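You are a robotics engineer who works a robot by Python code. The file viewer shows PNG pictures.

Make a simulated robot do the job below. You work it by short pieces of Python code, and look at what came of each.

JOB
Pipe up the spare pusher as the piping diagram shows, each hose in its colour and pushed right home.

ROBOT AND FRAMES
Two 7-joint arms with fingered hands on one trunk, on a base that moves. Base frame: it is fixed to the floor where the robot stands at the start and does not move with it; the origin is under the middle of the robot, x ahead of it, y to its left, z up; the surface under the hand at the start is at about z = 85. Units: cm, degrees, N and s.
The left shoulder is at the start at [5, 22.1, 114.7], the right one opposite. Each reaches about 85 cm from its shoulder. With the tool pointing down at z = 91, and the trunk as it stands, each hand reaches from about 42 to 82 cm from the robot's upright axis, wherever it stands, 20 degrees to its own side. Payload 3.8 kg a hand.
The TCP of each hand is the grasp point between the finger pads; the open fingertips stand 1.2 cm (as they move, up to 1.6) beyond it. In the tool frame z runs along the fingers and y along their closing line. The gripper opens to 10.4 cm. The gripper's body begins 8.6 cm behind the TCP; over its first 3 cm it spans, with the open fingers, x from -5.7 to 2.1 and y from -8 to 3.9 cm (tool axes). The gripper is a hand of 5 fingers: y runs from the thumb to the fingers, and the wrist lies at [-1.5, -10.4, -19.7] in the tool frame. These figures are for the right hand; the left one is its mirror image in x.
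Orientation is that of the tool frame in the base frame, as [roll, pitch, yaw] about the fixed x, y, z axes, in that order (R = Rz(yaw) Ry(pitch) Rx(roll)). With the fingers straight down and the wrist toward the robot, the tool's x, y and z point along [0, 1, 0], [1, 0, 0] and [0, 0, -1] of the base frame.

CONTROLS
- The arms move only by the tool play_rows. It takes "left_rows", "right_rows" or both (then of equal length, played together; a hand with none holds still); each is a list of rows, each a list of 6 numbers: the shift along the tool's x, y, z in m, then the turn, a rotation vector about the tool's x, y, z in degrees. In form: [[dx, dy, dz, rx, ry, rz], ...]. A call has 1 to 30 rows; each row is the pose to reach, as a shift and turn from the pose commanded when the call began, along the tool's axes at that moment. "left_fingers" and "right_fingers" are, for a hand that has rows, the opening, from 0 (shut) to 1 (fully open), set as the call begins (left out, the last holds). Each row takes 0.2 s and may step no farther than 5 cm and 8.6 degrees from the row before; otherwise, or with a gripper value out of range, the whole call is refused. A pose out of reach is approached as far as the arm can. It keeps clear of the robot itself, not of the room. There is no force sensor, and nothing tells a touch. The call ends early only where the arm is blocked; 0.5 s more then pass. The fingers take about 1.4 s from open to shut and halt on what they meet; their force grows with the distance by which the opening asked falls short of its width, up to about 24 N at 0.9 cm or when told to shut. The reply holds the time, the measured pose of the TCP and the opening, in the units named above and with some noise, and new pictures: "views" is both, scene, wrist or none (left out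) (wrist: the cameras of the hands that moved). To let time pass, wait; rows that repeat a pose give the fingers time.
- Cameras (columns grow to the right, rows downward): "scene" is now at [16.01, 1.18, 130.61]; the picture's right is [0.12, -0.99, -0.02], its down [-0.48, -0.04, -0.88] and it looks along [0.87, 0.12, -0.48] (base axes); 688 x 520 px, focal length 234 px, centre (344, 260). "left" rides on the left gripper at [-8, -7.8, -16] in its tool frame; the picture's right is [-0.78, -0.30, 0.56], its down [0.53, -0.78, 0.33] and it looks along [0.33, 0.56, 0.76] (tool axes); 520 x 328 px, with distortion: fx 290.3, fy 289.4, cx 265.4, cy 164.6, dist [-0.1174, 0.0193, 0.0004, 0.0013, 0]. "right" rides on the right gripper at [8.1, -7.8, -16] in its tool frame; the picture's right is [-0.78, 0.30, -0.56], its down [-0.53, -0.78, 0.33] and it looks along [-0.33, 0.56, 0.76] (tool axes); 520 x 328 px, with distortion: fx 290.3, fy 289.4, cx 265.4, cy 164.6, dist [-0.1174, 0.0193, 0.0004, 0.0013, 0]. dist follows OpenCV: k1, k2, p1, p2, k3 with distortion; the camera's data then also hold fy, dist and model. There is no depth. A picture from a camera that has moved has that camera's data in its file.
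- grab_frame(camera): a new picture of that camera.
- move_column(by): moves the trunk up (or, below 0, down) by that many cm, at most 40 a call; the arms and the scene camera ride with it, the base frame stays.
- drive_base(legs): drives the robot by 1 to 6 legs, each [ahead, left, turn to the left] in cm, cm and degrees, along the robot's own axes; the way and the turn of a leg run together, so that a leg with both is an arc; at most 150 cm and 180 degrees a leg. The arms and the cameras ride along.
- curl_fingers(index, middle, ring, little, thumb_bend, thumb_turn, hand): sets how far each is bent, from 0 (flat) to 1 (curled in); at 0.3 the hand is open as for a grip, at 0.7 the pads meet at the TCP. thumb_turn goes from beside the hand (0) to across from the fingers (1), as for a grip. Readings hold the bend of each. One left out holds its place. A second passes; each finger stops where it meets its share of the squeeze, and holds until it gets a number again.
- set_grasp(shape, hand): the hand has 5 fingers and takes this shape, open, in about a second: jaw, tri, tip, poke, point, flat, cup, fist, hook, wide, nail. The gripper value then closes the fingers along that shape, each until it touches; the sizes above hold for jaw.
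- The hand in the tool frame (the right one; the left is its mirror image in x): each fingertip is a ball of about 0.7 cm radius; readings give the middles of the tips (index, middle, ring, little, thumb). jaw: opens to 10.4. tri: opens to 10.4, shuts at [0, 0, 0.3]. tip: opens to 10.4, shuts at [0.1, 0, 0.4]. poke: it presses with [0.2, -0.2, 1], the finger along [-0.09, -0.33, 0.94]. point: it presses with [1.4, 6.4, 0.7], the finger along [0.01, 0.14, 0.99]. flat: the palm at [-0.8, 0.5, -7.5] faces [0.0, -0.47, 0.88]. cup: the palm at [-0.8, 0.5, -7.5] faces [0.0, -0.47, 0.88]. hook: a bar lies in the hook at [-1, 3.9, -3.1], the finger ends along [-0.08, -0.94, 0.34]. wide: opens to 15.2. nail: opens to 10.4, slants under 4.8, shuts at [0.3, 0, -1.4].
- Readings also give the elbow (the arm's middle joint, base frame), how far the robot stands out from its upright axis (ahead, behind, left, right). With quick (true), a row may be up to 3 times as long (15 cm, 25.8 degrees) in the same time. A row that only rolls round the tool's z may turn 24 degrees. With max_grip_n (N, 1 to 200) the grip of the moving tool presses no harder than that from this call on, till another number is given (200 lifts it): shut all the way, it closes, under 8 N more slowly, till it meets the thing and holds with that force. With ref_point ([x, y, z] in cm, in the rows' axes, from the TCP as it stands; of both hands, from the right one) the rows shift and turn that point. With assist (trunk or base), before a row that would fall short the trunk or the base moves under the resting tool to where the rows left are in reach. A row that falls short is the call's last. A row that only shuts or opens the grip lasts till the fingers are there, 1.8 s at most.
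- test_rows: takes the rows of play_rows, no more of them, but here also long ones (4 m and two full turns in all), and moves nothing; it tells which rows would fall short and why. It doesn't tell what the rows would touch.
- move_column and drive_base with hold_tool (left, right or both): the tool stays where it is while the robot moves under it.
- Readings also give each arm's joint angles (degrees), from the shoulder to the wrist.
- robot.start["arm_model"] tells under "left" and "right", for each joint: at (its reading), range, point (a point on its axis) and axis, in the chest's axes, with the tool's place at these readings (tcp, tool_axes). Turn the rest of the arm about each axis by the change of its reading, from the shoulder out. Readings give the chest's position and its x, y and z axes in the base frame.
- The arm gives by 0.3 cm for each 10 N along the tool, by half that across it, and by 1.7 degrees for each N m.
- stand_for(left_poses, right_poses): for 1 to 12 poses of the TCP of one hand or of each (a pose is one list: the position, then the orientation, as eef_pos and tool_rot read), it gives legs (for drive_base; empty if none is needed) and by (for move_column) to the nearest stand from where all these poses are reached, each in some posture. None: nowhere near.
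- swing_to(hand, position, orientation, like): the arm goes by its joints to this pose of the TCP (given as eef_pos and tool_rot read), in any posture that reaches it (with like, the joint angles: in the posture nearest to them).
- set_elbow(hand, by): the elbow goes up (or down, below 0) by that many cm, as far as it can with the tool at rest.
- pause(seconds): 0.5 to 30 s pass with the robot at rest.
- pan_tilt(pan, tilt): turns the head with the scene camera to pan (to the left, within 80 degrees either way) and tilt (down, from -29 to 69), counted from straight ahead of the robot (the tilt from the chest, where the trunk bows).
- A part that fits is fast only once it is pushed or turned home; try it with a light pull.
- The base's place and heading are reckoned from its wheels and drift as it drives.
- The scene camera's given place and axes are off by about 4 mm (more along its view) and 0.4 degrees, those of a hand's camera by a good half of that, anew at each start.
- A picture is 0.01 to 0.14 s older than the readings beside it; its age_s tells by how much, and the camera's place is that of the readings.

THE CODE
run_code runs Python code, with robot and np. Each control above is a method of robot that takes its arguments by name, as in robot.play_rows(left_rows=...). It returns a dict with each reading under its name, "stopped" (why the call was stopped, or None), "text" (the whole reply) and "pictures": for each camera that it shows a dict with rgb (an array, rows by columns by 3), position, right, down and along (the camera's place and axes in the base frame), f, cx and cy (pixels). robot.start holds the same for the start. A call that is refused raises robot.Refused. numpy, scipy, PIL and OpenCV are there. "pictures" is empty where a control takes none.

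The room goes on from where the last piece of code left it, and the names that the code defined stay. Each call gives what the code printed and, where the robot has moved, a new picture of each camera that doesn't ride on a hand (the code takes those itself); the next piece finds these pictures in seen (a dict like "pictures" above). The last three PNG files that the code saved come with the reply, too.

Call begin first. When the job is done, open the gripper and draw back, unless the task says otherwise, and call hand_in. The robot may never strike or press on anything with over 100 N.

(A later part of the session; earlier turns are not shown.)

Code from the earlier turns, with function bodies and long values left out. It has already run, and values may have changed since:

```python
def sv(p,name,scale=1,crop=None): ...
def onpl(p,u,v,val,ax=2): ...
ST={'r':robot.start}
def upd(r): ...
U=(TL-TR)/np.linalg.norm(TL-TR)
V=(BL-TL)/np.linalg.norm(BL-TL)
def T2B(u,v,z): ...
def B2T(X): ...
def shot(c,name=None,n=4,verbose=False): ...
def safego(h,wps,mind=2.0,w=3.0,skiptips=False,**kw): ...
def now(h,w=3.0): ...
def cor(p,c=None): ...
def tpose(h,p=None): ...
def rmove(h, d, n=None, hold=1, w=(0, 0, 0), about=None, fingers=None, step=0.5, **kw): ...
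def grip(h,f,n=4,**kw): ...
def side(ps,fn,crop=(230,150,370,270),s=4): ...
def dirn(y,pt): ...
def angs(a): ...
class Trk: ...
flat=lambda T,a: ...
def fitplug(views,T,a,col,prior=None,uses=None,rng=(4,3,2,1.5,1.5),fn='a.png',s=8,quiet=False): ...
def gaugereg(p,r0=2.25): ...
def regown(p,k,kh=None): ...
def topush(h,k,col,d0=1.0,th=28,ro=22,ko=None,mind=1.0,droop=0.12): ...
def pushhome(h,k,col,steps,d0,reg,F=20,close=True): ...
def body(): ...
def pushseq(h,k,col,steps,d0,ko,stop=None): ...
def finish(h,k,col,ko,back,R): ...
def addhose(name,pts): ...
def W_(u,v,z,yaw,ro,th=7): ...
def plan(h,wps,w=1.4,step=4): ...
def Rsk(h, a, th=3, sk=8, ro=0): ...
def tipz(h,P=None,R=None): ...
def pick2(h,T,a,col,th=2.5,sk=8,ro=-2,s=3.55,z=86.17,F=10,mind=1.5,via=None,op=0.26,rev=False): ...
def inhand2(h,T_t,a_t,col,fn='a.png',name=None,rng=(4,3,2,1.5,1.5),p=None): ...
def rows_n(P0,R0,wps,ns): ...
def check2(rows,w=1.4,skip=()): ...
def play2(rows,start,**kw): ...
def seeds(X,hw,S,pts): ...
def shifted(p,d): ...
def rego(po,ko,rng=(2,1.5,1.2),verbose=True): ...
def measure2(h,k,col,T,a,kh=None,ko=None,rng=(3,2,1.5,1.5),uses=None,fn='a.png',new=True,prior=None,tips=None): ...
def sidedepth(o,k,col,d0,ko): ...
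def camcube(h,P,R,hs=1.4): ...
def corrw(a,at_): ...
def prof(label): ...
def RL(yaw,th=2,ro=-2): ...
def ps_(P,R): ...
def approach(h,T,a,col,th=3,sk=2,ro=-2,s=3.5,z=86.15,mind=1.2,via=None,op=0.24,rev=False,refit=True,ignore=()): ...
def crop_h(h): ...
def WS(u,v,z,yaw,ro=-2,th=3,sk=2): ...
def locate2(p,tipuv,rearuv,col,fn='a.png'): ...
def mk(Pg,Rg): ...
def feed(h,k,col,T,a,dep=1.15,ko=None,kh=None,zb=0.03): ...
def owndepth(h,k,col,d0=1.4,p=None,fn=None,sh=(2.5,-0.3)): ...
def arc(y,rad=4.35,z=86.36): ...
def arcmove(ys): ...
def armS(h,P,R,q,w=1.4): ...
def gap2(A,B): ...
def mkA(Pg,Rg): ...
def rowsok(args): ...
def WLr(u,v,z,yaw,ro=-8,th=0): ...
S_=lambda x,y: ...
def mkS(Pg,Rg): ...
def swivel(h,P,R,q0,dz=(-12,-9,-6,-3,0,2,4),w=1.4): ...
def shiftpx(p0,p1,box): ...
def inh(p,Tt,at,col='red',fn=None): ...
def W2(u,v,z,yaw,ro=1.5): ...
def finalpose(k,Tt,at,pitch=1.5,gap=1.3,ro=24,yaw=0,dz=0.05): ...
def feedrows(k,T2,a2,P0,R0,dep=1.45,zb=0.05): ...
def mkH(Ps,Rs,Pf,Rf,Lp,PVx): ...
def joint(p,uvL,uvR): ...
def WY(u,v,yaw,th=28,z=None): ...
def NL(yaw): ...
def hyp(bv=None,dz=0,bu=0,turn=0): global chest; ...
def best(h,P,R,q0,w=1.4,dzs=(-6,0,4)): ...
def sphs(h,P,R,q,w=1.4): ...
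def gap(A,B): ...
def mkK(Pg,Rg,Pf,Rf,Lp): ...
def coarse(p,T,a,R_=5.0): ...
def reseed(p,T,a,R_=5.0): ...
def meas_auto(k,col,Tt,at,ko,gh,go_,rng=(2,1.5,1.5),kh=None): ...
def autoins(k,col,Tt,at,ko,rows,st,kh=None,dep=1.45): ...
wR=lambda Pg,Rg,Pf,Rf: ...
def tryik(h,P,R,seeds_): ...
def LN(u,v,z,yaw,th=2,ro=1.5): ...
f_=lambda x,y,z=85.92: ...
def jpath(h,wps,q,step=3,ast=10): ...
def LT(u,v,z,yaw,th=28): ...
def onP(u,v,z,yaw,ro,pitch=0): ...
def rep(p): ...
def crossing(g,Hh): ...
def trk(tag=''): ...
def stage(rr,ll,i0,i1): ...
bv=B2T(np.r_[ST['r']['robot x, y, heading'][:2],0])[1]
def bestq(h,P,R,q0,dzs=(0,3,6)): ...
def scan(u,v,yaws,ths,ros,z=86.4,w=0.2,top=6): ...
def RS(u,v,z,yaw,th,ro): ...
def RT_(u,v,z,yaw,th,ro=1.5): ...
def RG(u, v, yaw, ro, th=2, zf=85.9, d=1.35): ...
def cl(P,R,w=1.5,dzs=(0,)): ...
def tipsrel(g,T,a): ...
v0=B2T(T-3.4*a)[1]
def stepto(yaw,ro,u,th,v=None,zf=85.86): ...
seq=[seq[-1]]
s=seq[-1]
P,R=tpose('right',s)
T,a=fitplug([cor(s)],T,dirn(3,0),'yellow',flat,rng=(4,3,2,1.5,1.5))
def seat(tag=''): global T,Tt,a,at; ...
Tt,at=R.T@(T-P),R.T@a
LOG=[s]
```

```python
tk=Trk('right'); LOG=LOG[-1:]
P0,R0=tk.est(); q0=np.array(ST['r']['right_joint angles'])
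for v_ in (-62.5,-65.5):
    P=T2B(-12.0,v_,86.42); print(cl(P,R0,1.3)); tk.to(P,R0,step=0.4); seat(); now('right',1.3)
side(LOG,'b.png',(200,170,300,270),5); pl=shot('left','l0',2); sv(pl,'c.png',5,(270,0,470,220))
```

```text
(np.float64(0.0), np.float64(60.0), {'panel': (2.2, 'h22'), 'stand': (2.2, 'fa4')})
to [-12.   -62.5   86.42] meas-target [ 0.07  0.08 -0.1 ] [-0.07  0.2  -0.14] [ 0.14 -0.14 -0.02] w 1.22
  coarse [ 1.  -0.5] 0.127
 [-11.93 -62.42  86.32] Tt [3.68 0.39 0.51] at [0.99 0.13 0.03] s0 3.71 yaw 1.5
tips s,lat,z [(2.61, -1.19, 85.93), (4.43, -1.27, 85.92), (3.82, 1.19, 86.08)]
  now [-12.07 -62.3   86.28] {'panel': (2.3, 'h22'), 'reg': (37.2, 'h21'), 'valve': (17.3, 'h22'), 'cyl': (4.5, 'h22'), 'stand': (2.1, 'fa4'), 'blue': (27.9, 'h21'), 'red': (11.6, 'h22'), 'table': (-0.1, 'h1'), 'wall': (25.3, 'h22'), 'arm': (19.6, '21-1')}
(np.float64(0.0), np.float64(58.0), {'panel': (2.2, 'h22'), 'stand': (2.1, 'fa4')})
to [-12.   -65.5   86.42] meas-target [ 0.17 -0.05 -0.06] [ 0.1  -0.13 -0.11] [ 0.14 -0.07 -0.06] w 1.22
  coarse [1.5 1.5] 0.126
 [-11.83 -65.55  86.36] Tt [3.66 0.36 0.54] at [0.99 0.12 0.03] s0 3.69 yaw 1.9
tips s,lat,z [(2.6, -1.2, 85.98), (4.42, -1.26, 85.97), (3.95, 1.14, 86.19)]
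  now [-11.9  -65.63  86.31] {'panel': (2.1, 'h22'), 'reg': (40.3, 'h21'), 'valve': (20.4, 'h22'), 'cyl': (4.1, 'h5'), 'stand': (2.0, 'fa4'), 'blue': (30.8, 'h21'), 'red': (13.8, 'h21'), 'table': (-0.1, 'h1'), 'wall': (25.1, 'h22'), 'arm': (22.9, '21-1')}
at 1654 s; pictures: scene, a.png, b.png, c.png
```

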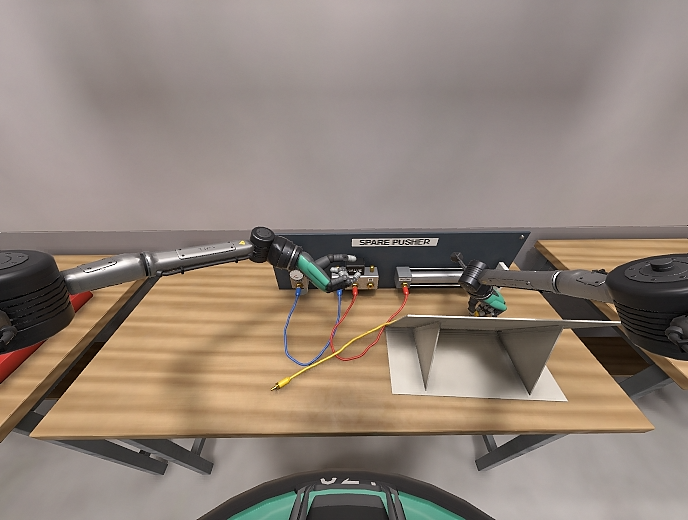

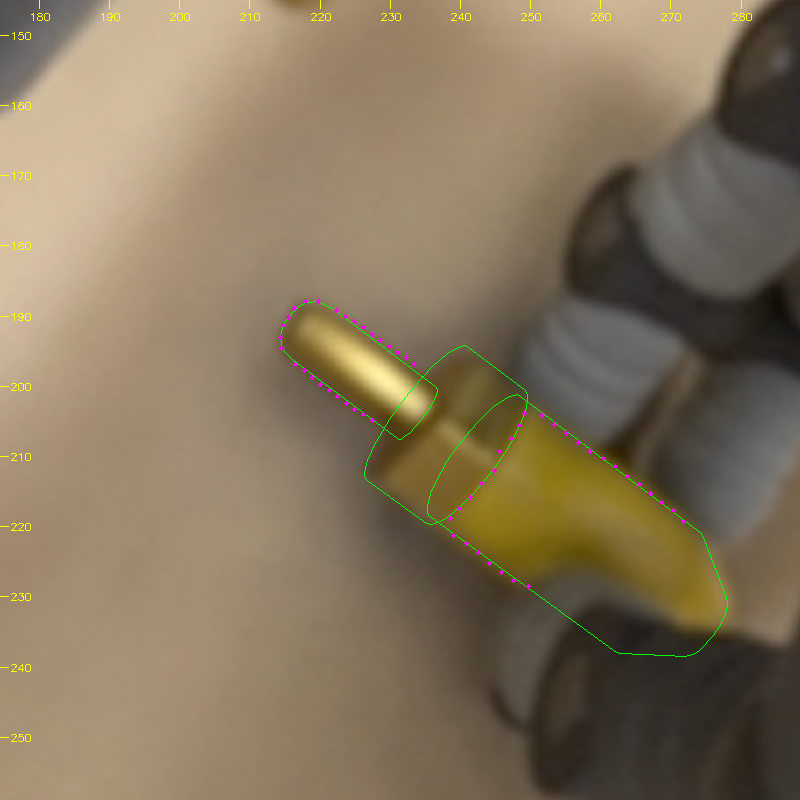

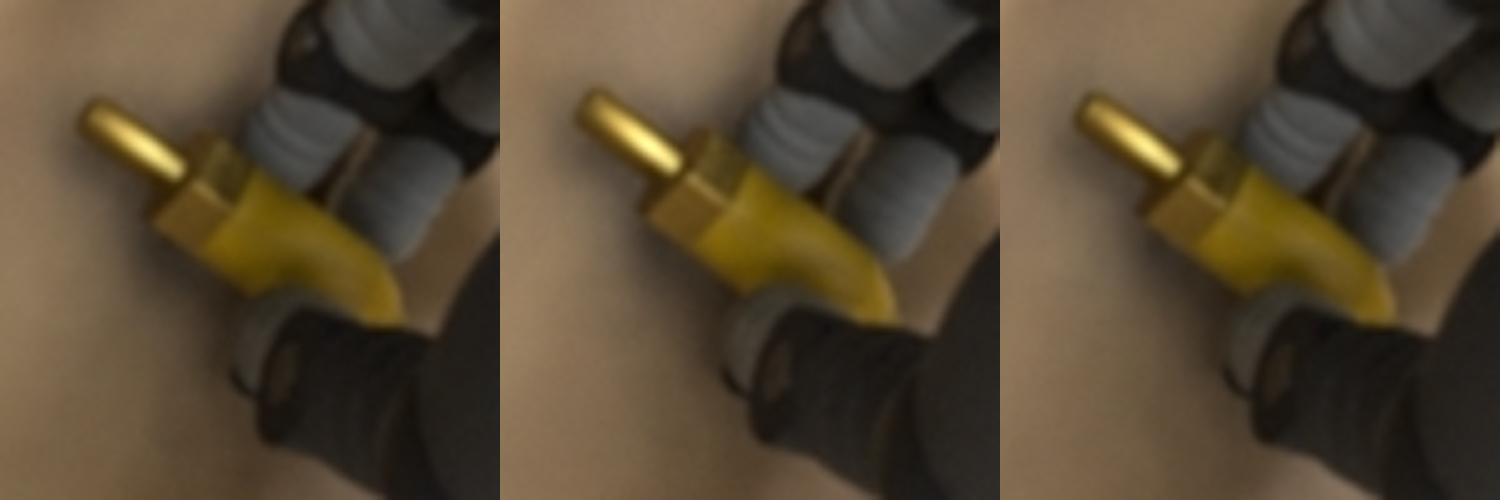

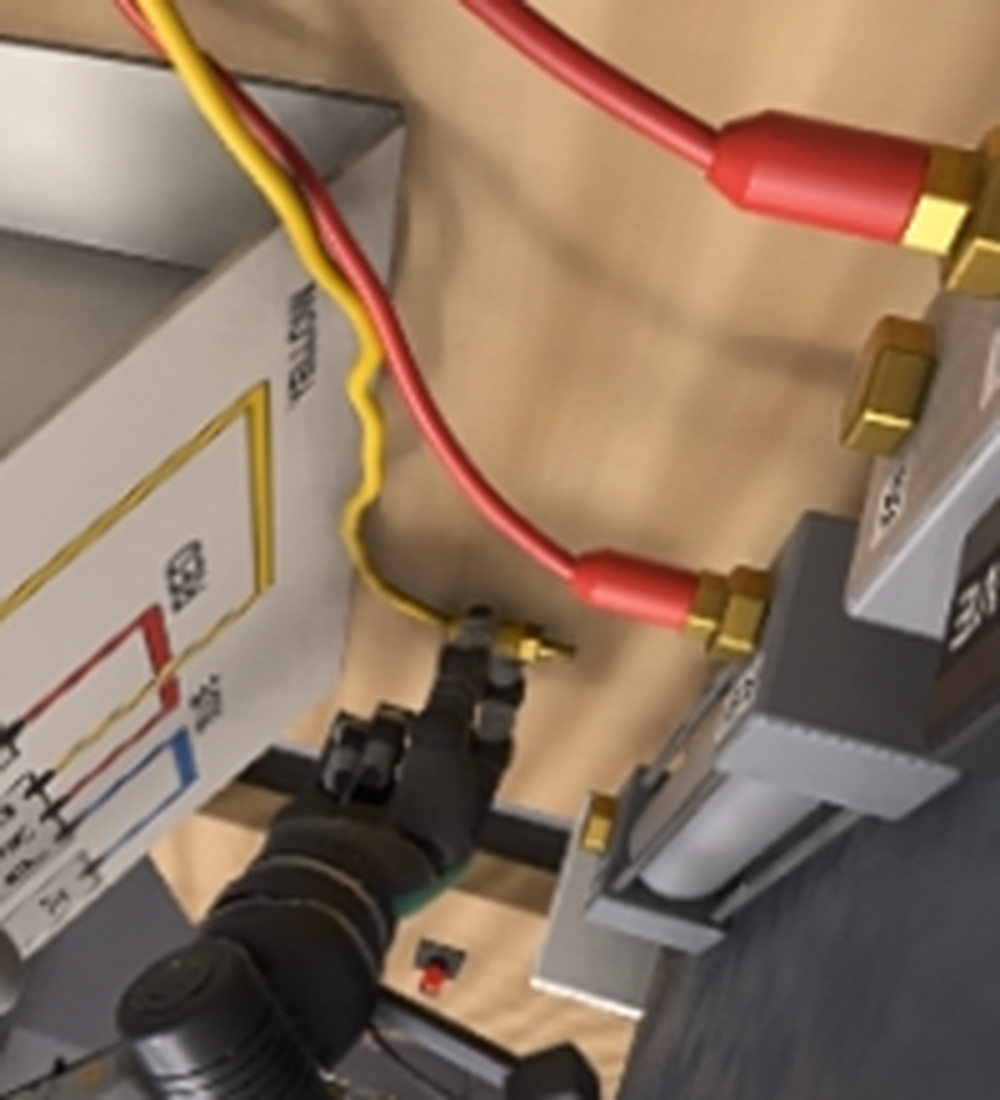

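```python
LOG=LOG[-1:]; upd(robot.set_elbow(hand='right',by=1.5)); tk=Trk('right'); P0,R0=tk.est()
tk.to(T2B(-12.1,-68.3,86.45),R0,step=0.4); seat('far'); now('right',1.3)
tk.to(T2B(-12.6,-66.3,86.42),R0,step=0.4); seat('back'); now('right',1.3)
grip('right',0,1,max_grip_n=5)
R1=Rsk('right',dirn(7,0),2,2,-0.3); tk.to(T2B(-12.3,-66.0,86.18),R1,step=0.12,astep=0.6); seat('press')
side(LOG,'b.png',(200,170,300,270),4.5)
```

```text
to [-12.1  -68.3   86.45] meas-target [-0.07  0.02  0.03] [-0.1   0.05 -0.  ] [-0.36  0.03 -0.03] w 1.23
  coarse [1.  1.5] 0.118
far [-12.17 -68.28  86.48] Tt [3.64 0.34 0.64] at [0.99 0.12 0.03] s0 3.66 yaw 2.2
tips s,lat,z [(2.59, -1.21, 86.1), (4.41, -1.25, 86.09), (3.92, 1.15, 86.3)]
  now [-12.2  -68.25  86.45] {'panel': (2.4, 'h22'), 'reg': (42.8, 'h21'), 'valve': (22.8, 'h22'), 'cyl': (2.9, 'h5'), 'stand': (1.9, 'fa4'), 'blue': (33.2, 'h21'), 'red': (15.7, 'h21'), 'table': (0.1, 'h1'), 'wall': (25.4, 'h22'), 'arm': (25.3, '21-1')}
to [-12.6  -66.3   86.42] meas-target [ 0.04 -0.15  0.16] [ 0.03 -0.06 -0.02] [-0.57  0.03  0.09] w 1.24
  coarse [0. 2.] 0.122
back [-12.56 -66.45  86.58] Tt [3.61 0.21 0.75] at [1.   0.05 0.03] s0 3.62 yaw 5.9
tips s,lat,z [(2.63, -1.17, 86.2), (4.49, -1.11, 86.27), (3.9, 1.15, 86.4)]
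  now [-12.57 -66.36  86.4 ] {'panel': (2.8, 'h22'), 'reg': (41.0, 'h21'), 'valve': (21.0, 'h22'), 'cyl': (4.1, 'h5'), 'stand': (2.0, 'fa4'), 'blue': (31.4, 'h21'), 'red': (14.4, 'h22'), 'table': (0.0, 'h1'), 'wall': (25.8, 'h22'), 'arm': (23.3, '21-1')}
grip 1.09 [0.65, 0.67, 1.0, 1.0, 0.65, 1.0] [[0.88, 1.25, 0.35], [-0.83, 1.22, 0.37], [-0.15, -1.24, 0.25]]
to [-12.3  -66.    86.18] meas-target [-0.13 -0.18  0.31] [-0.15 -0.07  0.26] [-0.35  0.17 -0.19] w 1.1
  coarse [1.5 1. ] 0.125
press [-12.43 -66.18  86.49] Tt [3.62 0.13 0.66] at [1.   0.04 0.03] s0 3.62 yaw 6.6
tips s,lat,z [(2.71, -1.16, 86.16), (4.41, -1.26, 86.11), (3.83, 1.22, 86.22)]
at 1661 s; pictures: scene, a.png, b.png
```

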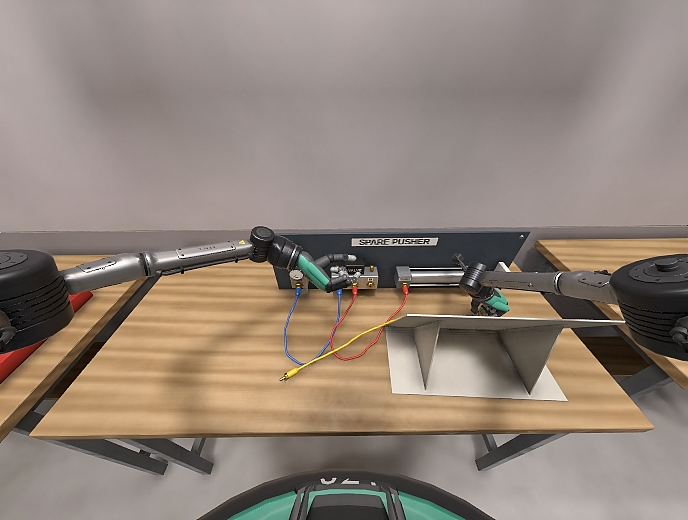

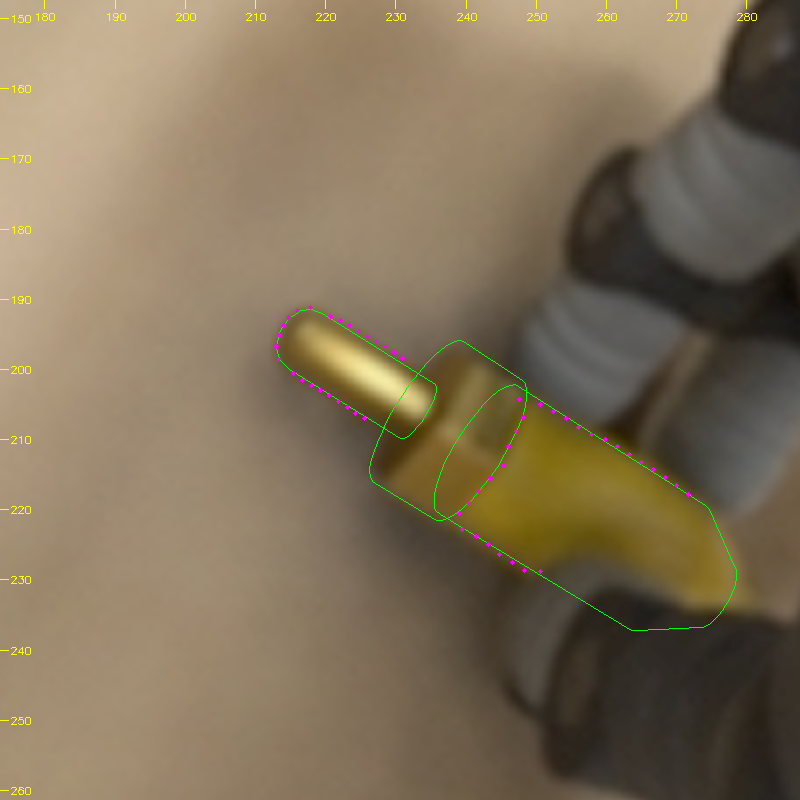

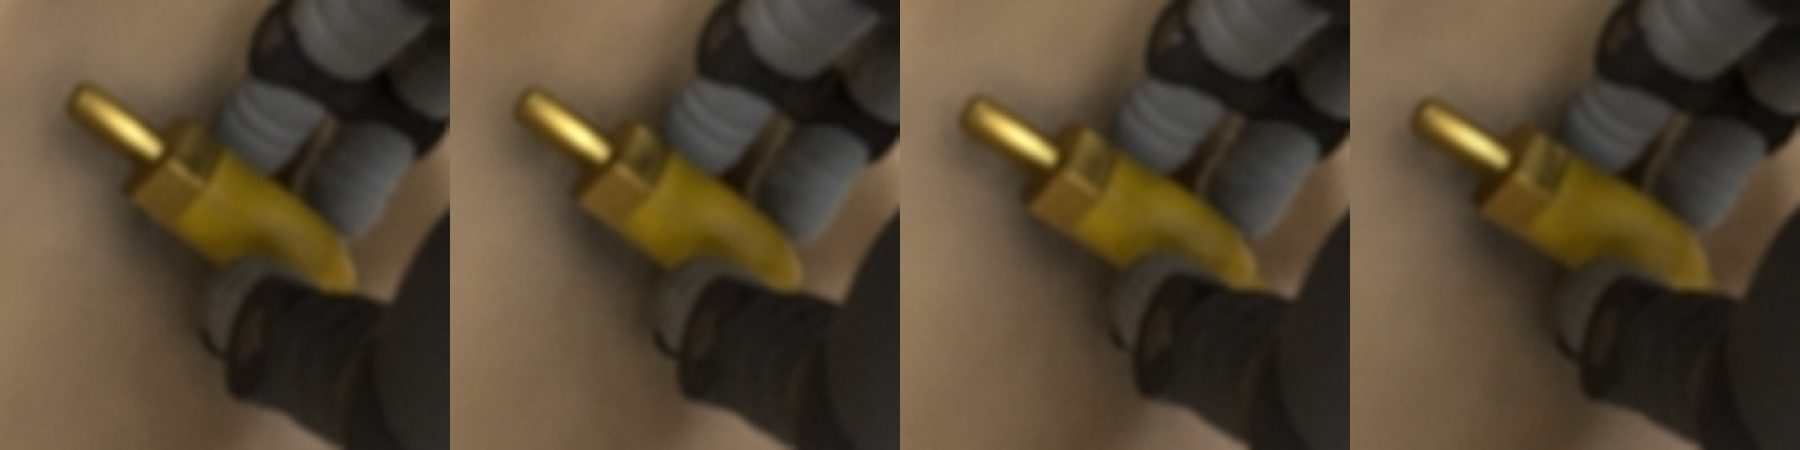

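```python
LOG=LOG[-1:]
grip('right',0.15,3); seat('open'); print(tipz('right')); now('right',1.5)
side(LOG,'b.png',(200,170,300,270),6)
```

```text
grip 1.64 [0.64, 0.65, 1.0, 1.0, 0.63, 1.0] [[0.96, 1.45, 0.42], [-0.93, 1.37, 0.36], [-0.23, -1.54, 0.2]]
  coarse [ 3.5 -3.5] 0.127
open [-12.35 -66.1   86.17] Tt [3.71 0.35 0.35] at [1.   0.09 0.03] s0 3.72 yaw 3.8
tips s,lat,z [(2.63, -1.34, 85.79), (4.52, -1.43, 85.8), (4.09, 1.53, 85.95)]
[85.79 85.8  85.95]
  now [-12.37 -65.97  86.2 ] {'panel': (2.6, 'h22'), 'reg': (40.0, 'h21'), 'valve': (20.1, 'h22'), 'cyl': (4.1, 'h22'), 'stand': (1.7, 'fa4'), 'blue': (30.4, 'h21'), 'red': (13.4, 'h21'), 'table': (-0.2, 'h1'), 'wall': (25.6, 'h22'), 'arm': (22.4, '21-1')}
at 1662 s; pictures: scene, a.png, b.png
```

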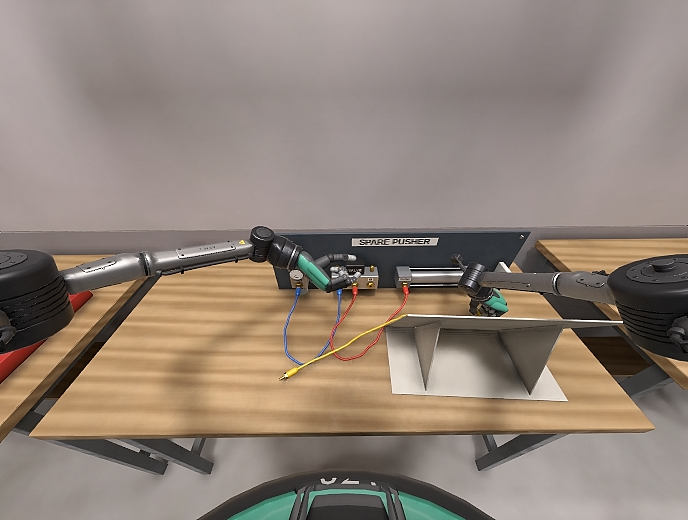

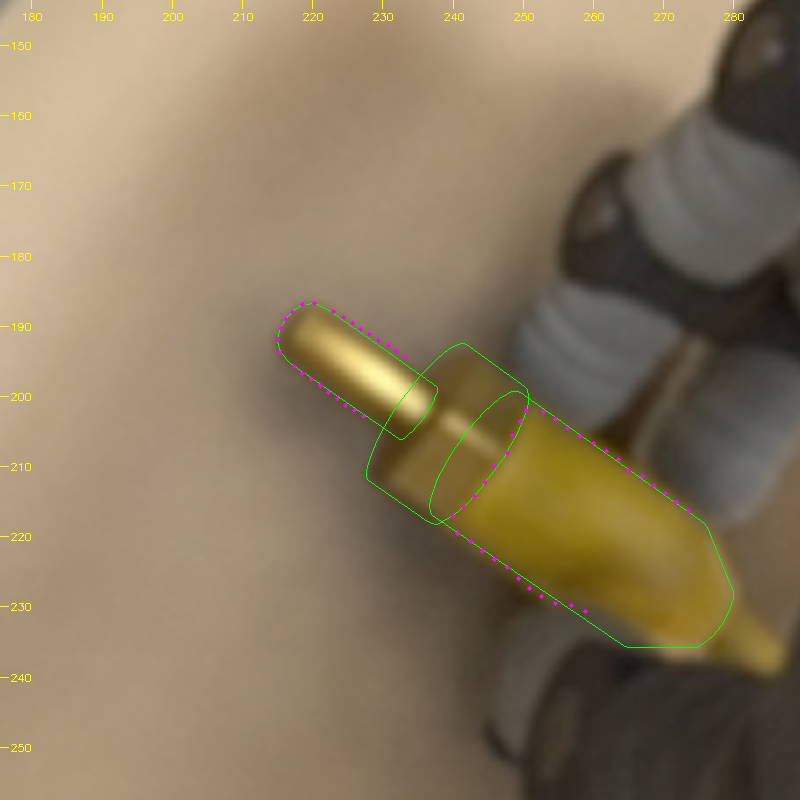

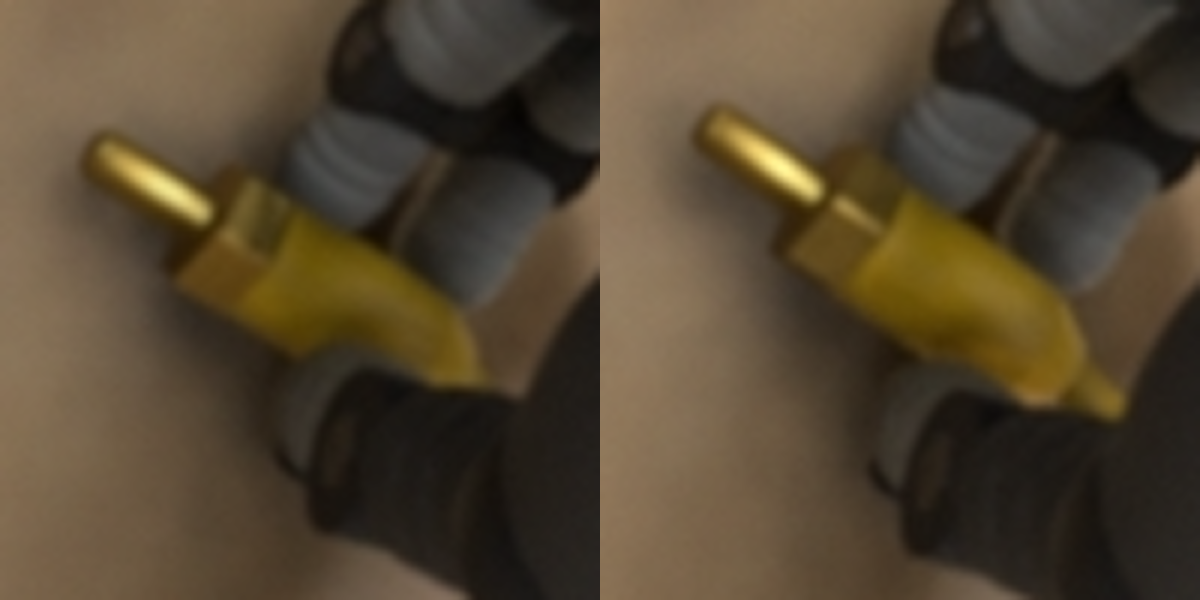

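```python
grip('right',0.19,2)
rmove('right',0.45*U+np.array([0,0,0.08]),step=0.15); seat('fwd'); print(tipz('right')); now('right',1.9)
side(LOG[-2:],'b.png',(200,170,300,270),6)
```

```text
grip 1.94 [0.62, 0.63, 1.0, 1.0, 0.62, 1.0] [[0.91, 1.7, 0.37], [-0.96, 1.58, 0.42], [-0.22, -1.83, 0.24]]
rmove right asked [0.45 0.   0.08] got [ 0.3  -0.01 -0.03] rot [ 0.01  0.06 -0.05] at [-12.12 -65.92  86.15] w 2.05
  coarse [5.5 2.5] 0.085
fwd [-12.12 -65.92  86.14] Tt [3.31 0.5  0.32] at [0.99 0.14 0.03] s0 3.34 yaw 1.2
tips s,lat,z [(2.21, -1.52, 85.81), (4.08, -1.65, 85.71), (3.71, 1.87, 85.81)]
[85.81 85.71 85.81]
  now [-11.97 -65.98  86.26] {'panel': (2.2, 'h22'), 'reg': (40.0, 'h21'), 'valve': (20.2, 'h22'), 'cyl': (3.9, 'h5'), 'stand': (1.8, 'fa4'), 'blue': (30.5, 'h21'), 'red': (13.4, 'h21'), 'table': (-0.1, 'h1'), 'wall': (25.1, 'h22'), 'arm': (22.5, '21-1')}
at 1665 s; pictures: scene, a.png, b.png
```

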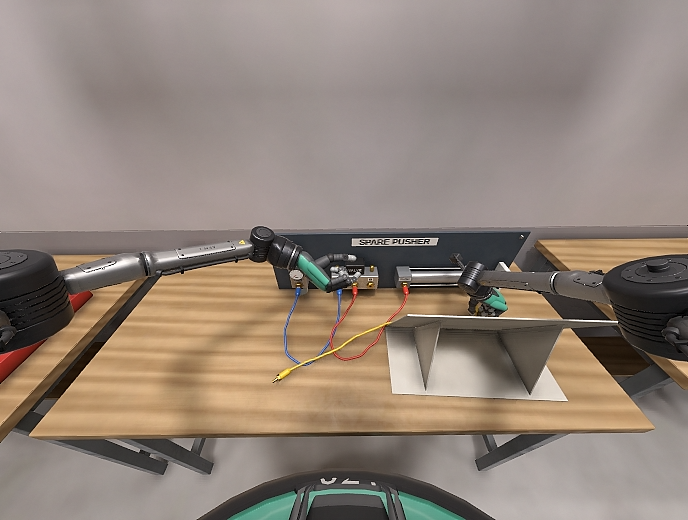

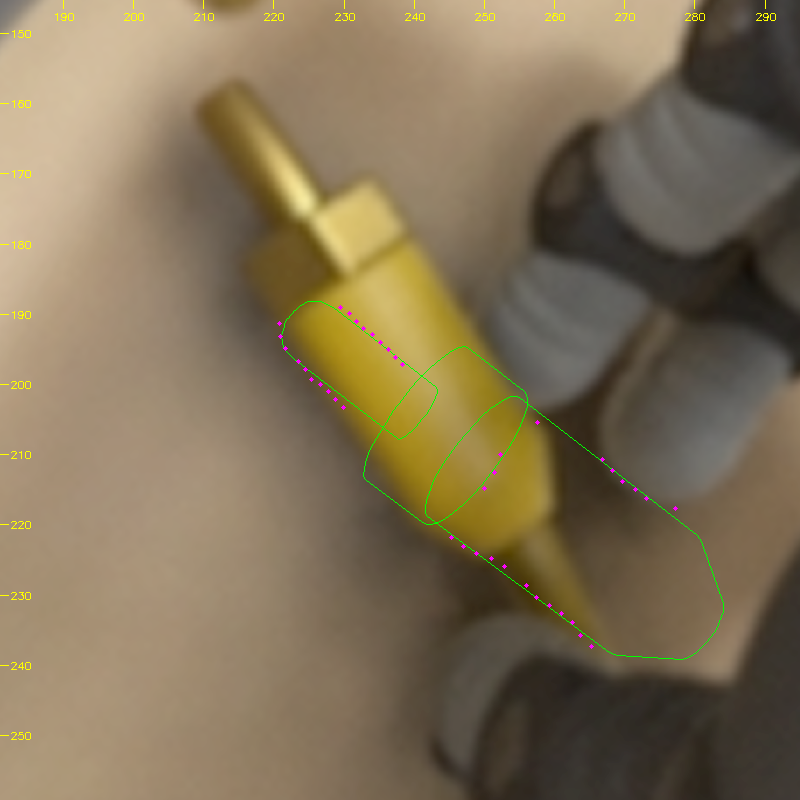

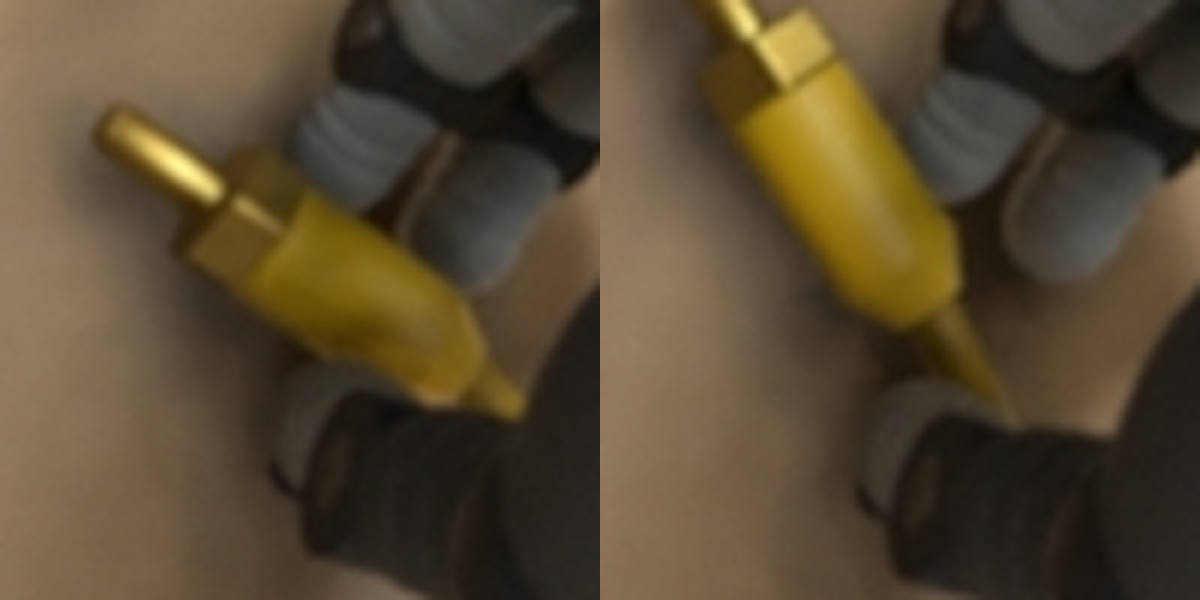

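```python
rmove('right',3.0*V+np.array([0,0,0.12]),step=0.5); s1=shot('right',n=1)
grip('right',0.3,3); s2=shot('right',n=1)
rmove('right',[0,0,4.5],step=0.9); upd(robot.pause(seconds=0.5)); now('right',3)
g=shot('right','g',1); sv(g,'b.png',3); side([s1,s2],'a.png',(180,130,320,280),5)
```

```text
rmove right asked [0.   3.   0.12] got [ 0.13  2.84 -0.03] rot [0.17 0.02 0.  ] at [-11.98 -63.07  86.11] w 2.16
grip 3.26 [0.58, 0.58, 0.95, 0.96, 0.57, 1.0] [[0.86, 2.34, 0.49], [-1.0, 2.17, 0.47], [-0.02, -2.38, 0.36]]
rmove right asked [0.  0.  4.5] got [0.11 0.01 4.57] rot [ 0.   -0.11  0.04] at [-11.87 -63.05  90.69] w 3.25
  now [-11.95 -62.98  90.66] {'panel': (2.2, 'h22'), 'reg': (37.6, 'h21'), 'valve': (18.7, 'h22'), 'cyl': (4.4, 'h5'), 'stand': (4.8, 'fa5'), 'blue': (29.9, 'h21'), 'red': (14.3, 'h8'), 'table': (4.3, 'h1'), 'wall': (25.2, 'h22'), 'arm': (19.5, '21-1')}
at 1670 s; pictures: scene, b.png, a.png
```

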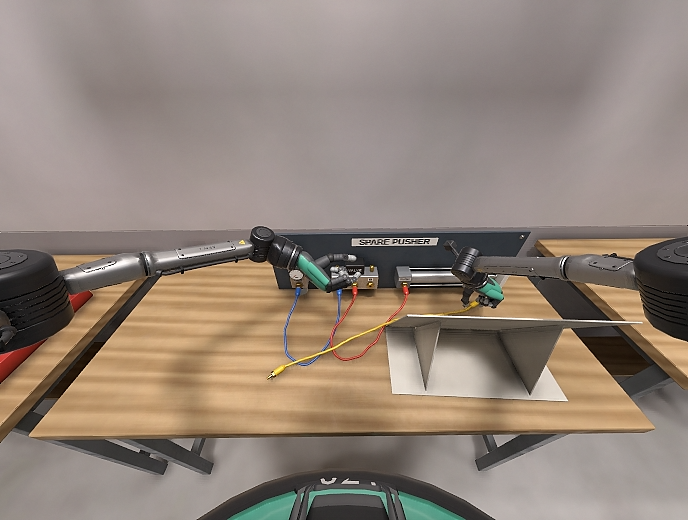

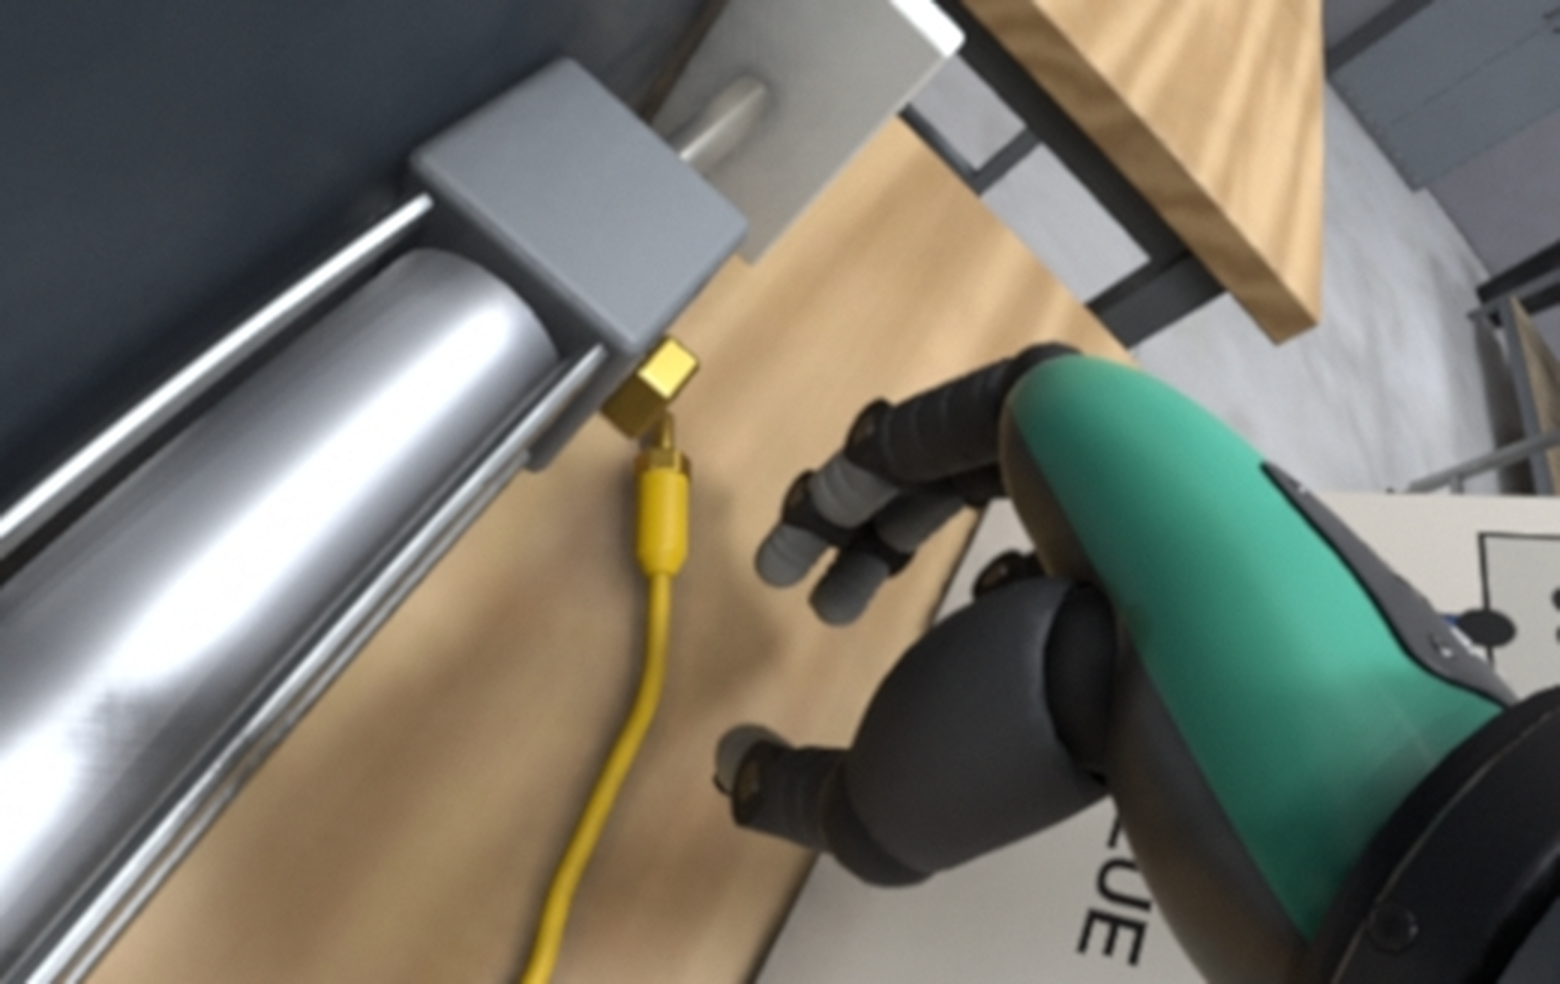

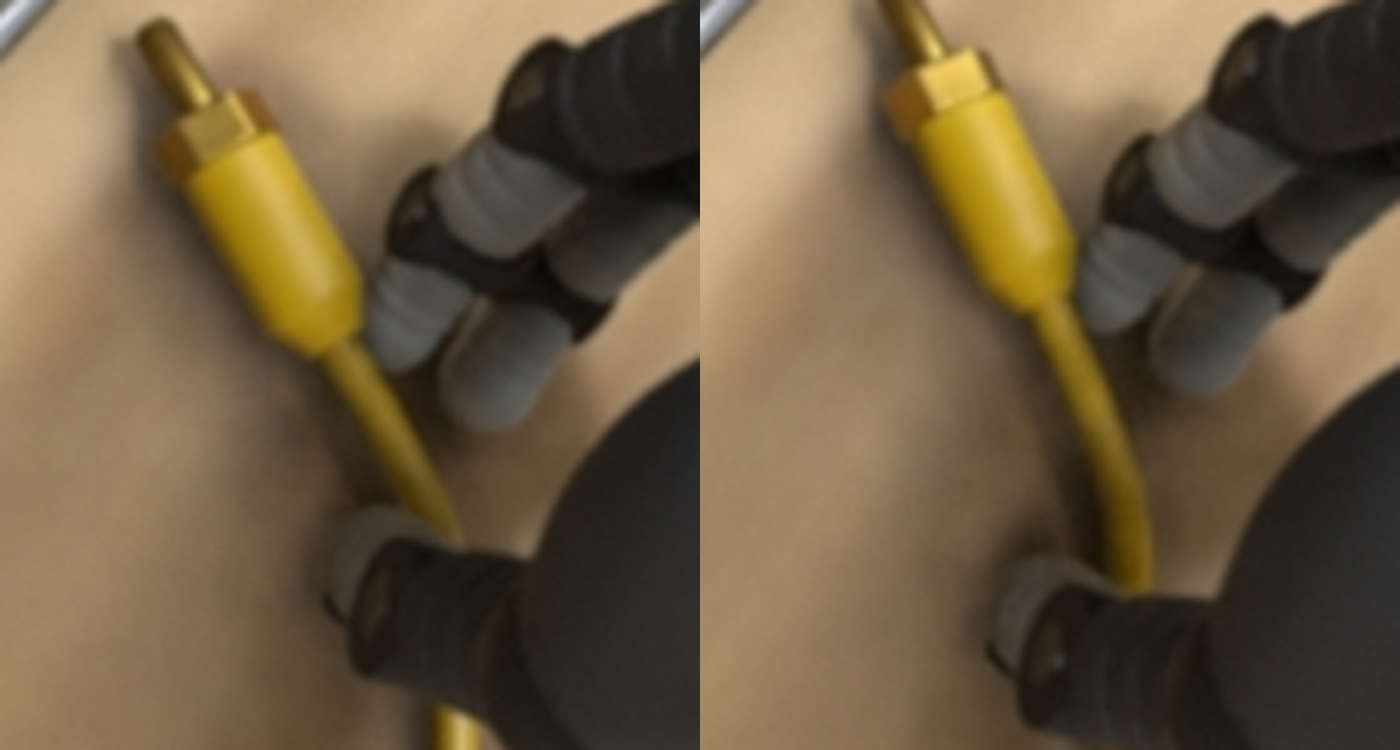

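```python
T,a=locate2(g,(667/3,412/3),(660/3,577/3),'yellow',fn='a.png'); c=B2T(T-3.2*a); print(c); yaw=angs(a)[0]
pc=cor(g); print([B2T(onpl(pc,x/3,y/3,z)).round(1).tolist() for x,y,z in [(660,600,85.8),(655,670,85.6),(640,730,85.5),(590,825,85.5),(555,910,85.5)]])
q0=np.array(ST['r']['right_joint angles'])
for dz in (0,-4):
  hyp(bv,dz)
  for ro in (20,24,28):
    for th in (2,7):
        P,R=RG(c[0],c[1],yaw+3,ro,th,d=1.22); print(dz,ro,th,cl(P,R,1.2),camcube('right',P,R)[:,0].max().round(1))
hyp()
```

```text
seed [ -6.64 -69.74  85.92] (np.float64(-59.34810015517465), np.float64(0.0)) 5.192258775928128
plug tip [ -6.53 -69.69  85.9 ] yaw,pitch [-57.46  -0.04] n [51] sd [0.03 0.05 0.06 0.64 0.56]
[ -8.25 -66.99  85.9 ]
[[-9.7, -64.8, 85.8], [-10.6, -63.2, 85.6], [-11.2, -61.6, 85.5], [-11.4, -58.9, 85.5], [-11.7, -56.9, 85.5]]
0 20 2 (np.float64(4.1), np.float64(12.0), {'panel': (-0.9, 'h22'), 'cyl': (0.5, 'h8'), 'stand': (2.8, 'fa3')}) -0.0
0 20 7 (np.float64(2.3), np.float64(12.0), {'panel': (0.2, 'h22'), 'cyl': (0.8, 'h8'), 'stand': (2.6, 'fa3')}) -1.1
0 24 2 (np.float64(2.6), np.float64(12.0), {'panel': (0.2, 'h22'), 'cyl': (0.9, 'h8'), 'stand': (2.7, 'fa3')}) -1.2
0 24 7 (np.float64(0.8), np.float64(15.0), {'panel': (1.3, 'h22'), 'cyl': (1.1, 'h8'), 'stand': (2.5, 'fa3')}) -2.3
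0 28 2 (np.float64(1.2), np.float64(14.0), {'panel': (1.4, 'h22'), 'cyl': (1.2, 'h8'), 'stand': (2.5, 'fa3')}) -2.4
0 28 7 (np.float64(0.2), np.float64(26.0), {'panel': (2.5, 'h22'), 'cyl': (1.5, 'h8'), 'stand': (2.6, 'h13')}) -3.6
-4 20 2 (np.float64(1.9), np.float64(13.0), {'panel': (-0.9, 'h22'), 'cyl': (0.5, 'h8'), 'stand': (1.7, 'fa2')}) -0.0
-4 20 7 (np.float64(0.3), np.float64(20.0), {'panel': (0.2, 'h22'), 'cyl': (0.8, 'h8'), 'stand': (1.8, 'fa2')}) -1.1
-4 24 2 (np.float64(0.5), np.float64(17.0), {'panel': (0.2, 'h22'), 'cyl': (0.9, 'h8'), 'stand': (2.0, 'fa2')}) -1.2
-4 24 7 (np.float64(0.1), np.float64(32.0), {'panel': (1.3, 'h22'), 'cyl': (1.1, 'h8'), 'stand': (2.0, 'fa3')}) -2.3
-4 28 2 (np.float64(0.1), np.float64(29.0), {'panel': (1.4, 'h22'), 'cyl': (1.2, 'h8'), 'stand': (1.9, 'fa3')}) -2.4
-4 28 7 (np.float64(0.0), np.float64(39.0), {'panel': (2.5, 'h22'), 'cyl': (1.5, 'h8'), 'stand': (2.0, 'fa3')}) -3.6
at 1670 s; pictures: a.png
```

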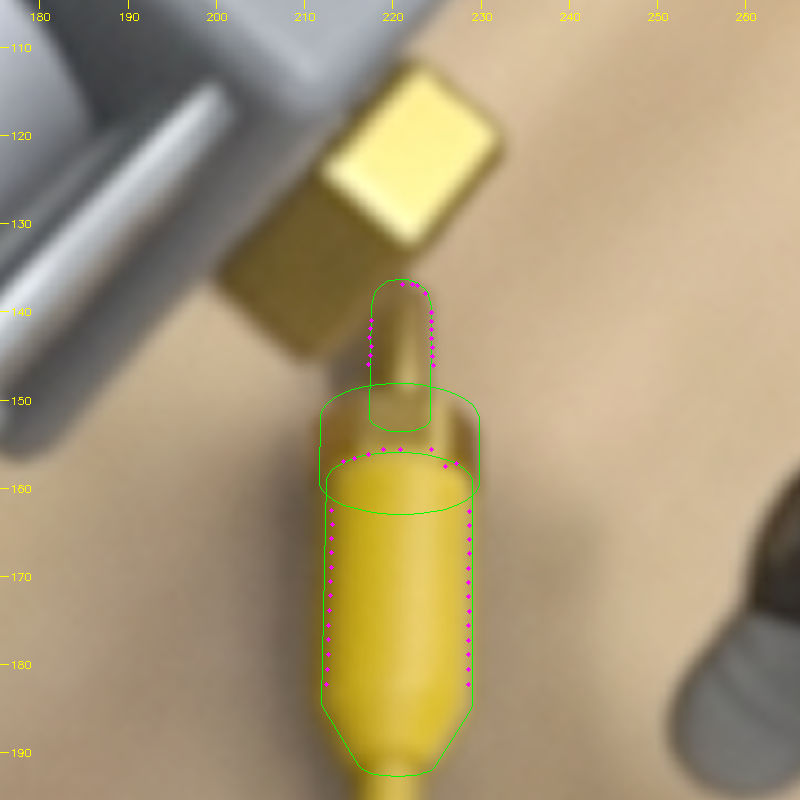

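```python
upd(robot.set_grasp(shape='tip',hand='right')); grip('right',0,7,max_grip_n=5)
wps=[RS(-10.3,-62,90,0,14,10),RS(-9.45,-62.0,87.2,0,16,10)]
plan('right',wps+[RS(-9.45,-62,86.35,0,16,10),RS(-11.3,-62.6,86.35,4,9,10),RS(-12.5,-63,86.35,10,4,10)],w=0.2,step=2.5)
r=safego('right',wps,mind=0.5,w=0.2,step=1,astep=3); assert r
now('right',0.2); g=shot('right','g',1); sv(g,'a.png',5,(170,100,330,300))
```

```text
grip 0.0 [0.69, 0.95, 0.97, 0.98, 0.7, 1.0] [[0.16, 0.38, 0.34], [-0.84, -0.48, -4.98], [-0.02, -0.68, 0.26]]
[-11. -63.  90.] [  84.   41. -122.   69. -117.   66.  -48.] [-42. -63. 129.] 0.0 {'panel': (2.4, 'h22'), 'cyl': (4.2, 'h3'), 'stand': (4.5, 'fa5'), 'table': (3.8, 'h1')}
[-10. -62.  90.] [  83.   43. -120.   70. -117.   61.  -41.] [-43. -64. 129.] 0.0 {'panel': (3.0, 'h22'), 'cyl': (3.7, 'h0'), 'stand': (4.0, 'fa5'), 'table': (3.3, 'h1')}
[-10. -62.  89.] [  81.   41. -120.   67. -117.   59.  -40.] [-42. -63. 128.] 0.0 {'panel': (2.8, 'h22'), 'cyl': (3.5, 'h3'), 'stand': (3.2, 'fa5'), 'table': (1.9, 'h1')}
[ -9. -62.  87.] [  79.   40. -120.   64. -118.   57.  -39.] [-42. -62. 127.] 0.0 {'panel': (2.7, 'h22'), 'cyl': (3.5, 'h3'), 'stand': (2.3, 'fa4'), 'table': (0.5, 'h1')}
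[ -9. -62.  86.] [  78.   39. -120.   62. -118.   56.  -39.] [-42. -62. 126.] 0.0 {'panel': (2.7, 'h22'), 'cyl': (3.7, 'h5'), 'stand': (1.7, 'fa4'), 'table': (-0.4, 'h1')}
[-11. -63.  86.] [  79.   40. -120.   63. -114.   58.  -50.] [-42. -62. 127.] 0.0 {'panel': (2.7, 'h22'), 'cyl': (4.7, 'h5'), 'stand': (2.2, 'fa4'), 'table': (-0.3, 'h1')}
[-13. -63.  86.] [  80.   41. -121.   63. -112.   58.  -60.] [-42. -63. 127.] 0.0 {'panel': (3.0, 'h22'), 'stand': (2.1, 'h11'), 'table': (-0.2, 'h1')}
path: worst clearance ('table', 0.5, 'h1', 3) ik err 0.0 q end [  79.19   39.67 -120.14   63.74 -117.95   56.95  -39.13]
right pos [81.12, -60.38, 87.38] rot [-169.2, -15.6, 3.5] w 0.0 q [79.3, 40.2, -119.5, 64.2, -118.0, 57.0, -39.7] elb [48.96, -64.31, 127.08] t 1680.1
  now [ -9.29 -61.94  87.38] {'panel': (2.6, 'h22'), 'reg': (39.5, 'h21'), 'valve': (20.4, 'h21'), 'cyl': (3.3, 'h3'), 'stand': (2.5, 'fa4'), 'blue': (30.5, 'h21'), 'red': (14.0, 'h20'), 'table': (0.7, 'h1'), 'wall': (25.6, 'h22'), 'arm': (21.6, '21-1')}
at 1680 s; pictures: scene, a.png
```

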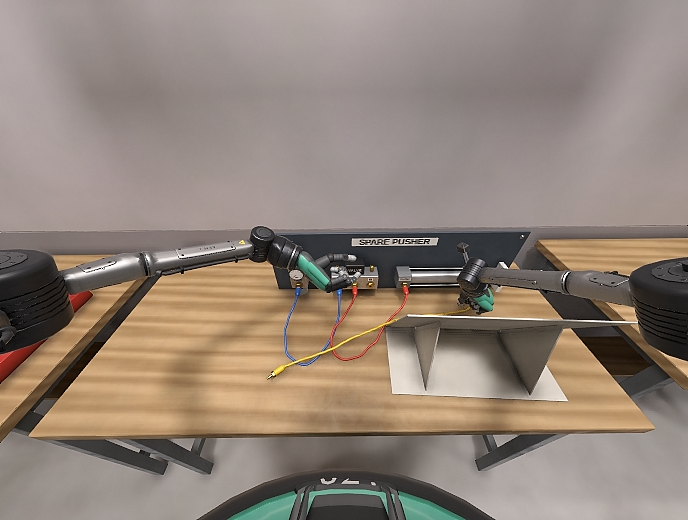

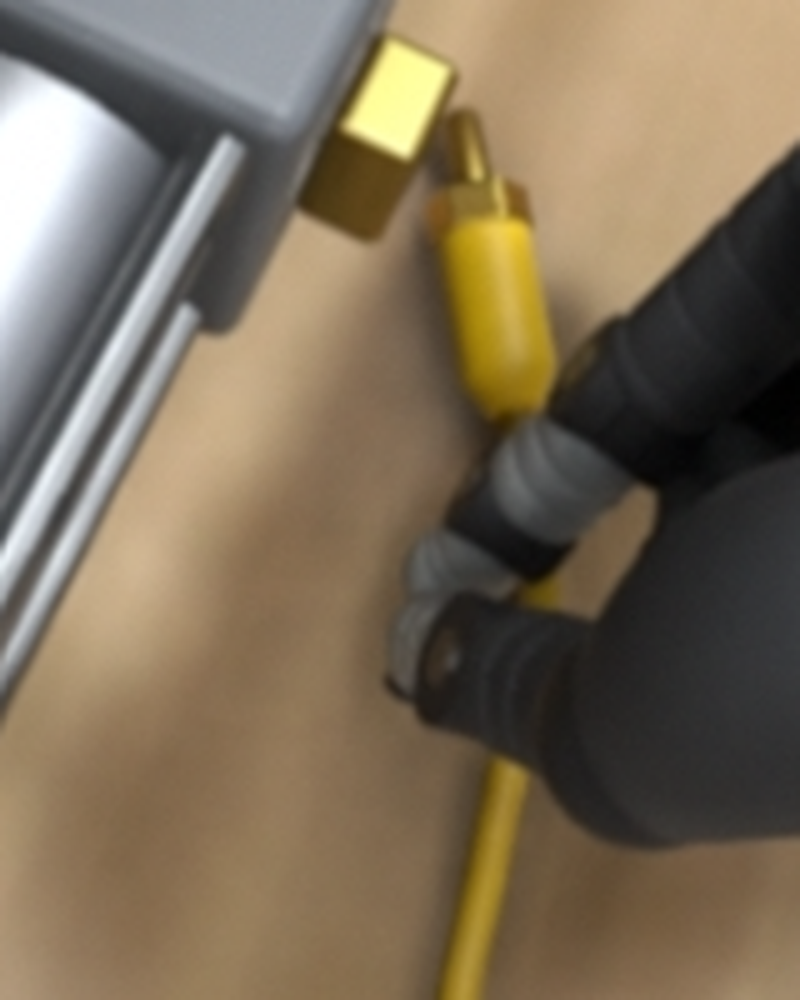

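```python
tk=Trk('right'); tk.to(*RS(-9.45,-61.8,86.35,0,16,8),step=0.35)
tk.to(*RS(-11.3,-62.2,86.35,4,9,8),step=0.4,astep=1.5); tk.to(*RS(-12.6,-62.4,86.35,10,4,8),step=0.4,astep=1.5); now('right',0.2); s1=shot('right',n=1)
rmove('right',0.7*U+np.array([0,0,0.3]),step=0.4); r=safego('right',[RS(-11.8,-65,91.5,5,5,6)],mind=1.0,w=0.2,step=1.5,skiptips=True); assert r
upd(robot.set_grasp(shape='tri',hand='right')); grip('right',0.105,6,max_grip_n=6)
g=shot('right','g',1); sv(g,'b.png',5,(170,100,330,300)); sv(s1,'a.png',4,(170,80,350,300))
```

```text
to [ -9.45 -61.8   86.35] meas-target [ 0.07 -0.1  -0.02] [-0.03 -0.15 -0.08] [-0.27  0.03 -0.1 ] w 0.0
to [-11.3  -62.2   86.35] meas-target [-0.18  0.07 -0.  ] [-0.31  0.13 -0.11] [ 0.04 -0.05 -0.32] w 0.0
to [-12.6  -62.4   86.35] meas-target [-0.13 -0.11  0.14] [-0.06 -0.08  0.06] [-0.22 -0.18 -0.19] w 0.0
  now [-12.66 -62.48  86.41] {'panel': (3.3, 'h22'), 'reg': (40.0, 'h21'), 'valve': (19.9, 'h22'), 'cyl': (5.2, 'h14'), 'stand': (2.0, 'h11'), 'blue': (30.8, 'h21'), 'red': (14.0, 'h22'), 'table': (-0.1, 'h1'), 'wall': (26.3, 'h22'), 'arm': (22.0, '21-1')}
rmove right asked [ 0.7 -0.   0.3] got [ 0.82 -0.11  0.26] rot [ 0.11  0.09 -0.  ] at [-11.91 -62.62  86.74] w 0.0
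path: worst clearance ('panel', 2.2, 'h22', 1) ik err 0.0 q end [  85.38   44.19 -120.65   67.98 -113.92   66.11  -55.66]
right pos [78.8, -63.69, 91.49] rot [-174.0, -5.2, 10.8] w 0.0 q [85.3, 44.6, -120.4, 68.6, -114.4, 66.1, -55.4] elb [48.33, -66.19, 129.6] t 1686.4
grip 1.13 [0.66, 0.66, 0.95, 0.96, 0.66, 1.0] [[0.91, 1.31, 0.38], [-0.92, 1.23, 0.43], [-0.05, -1.35, 0.28]]
at 1690 s; pictures: scene, b.png, a.png
```

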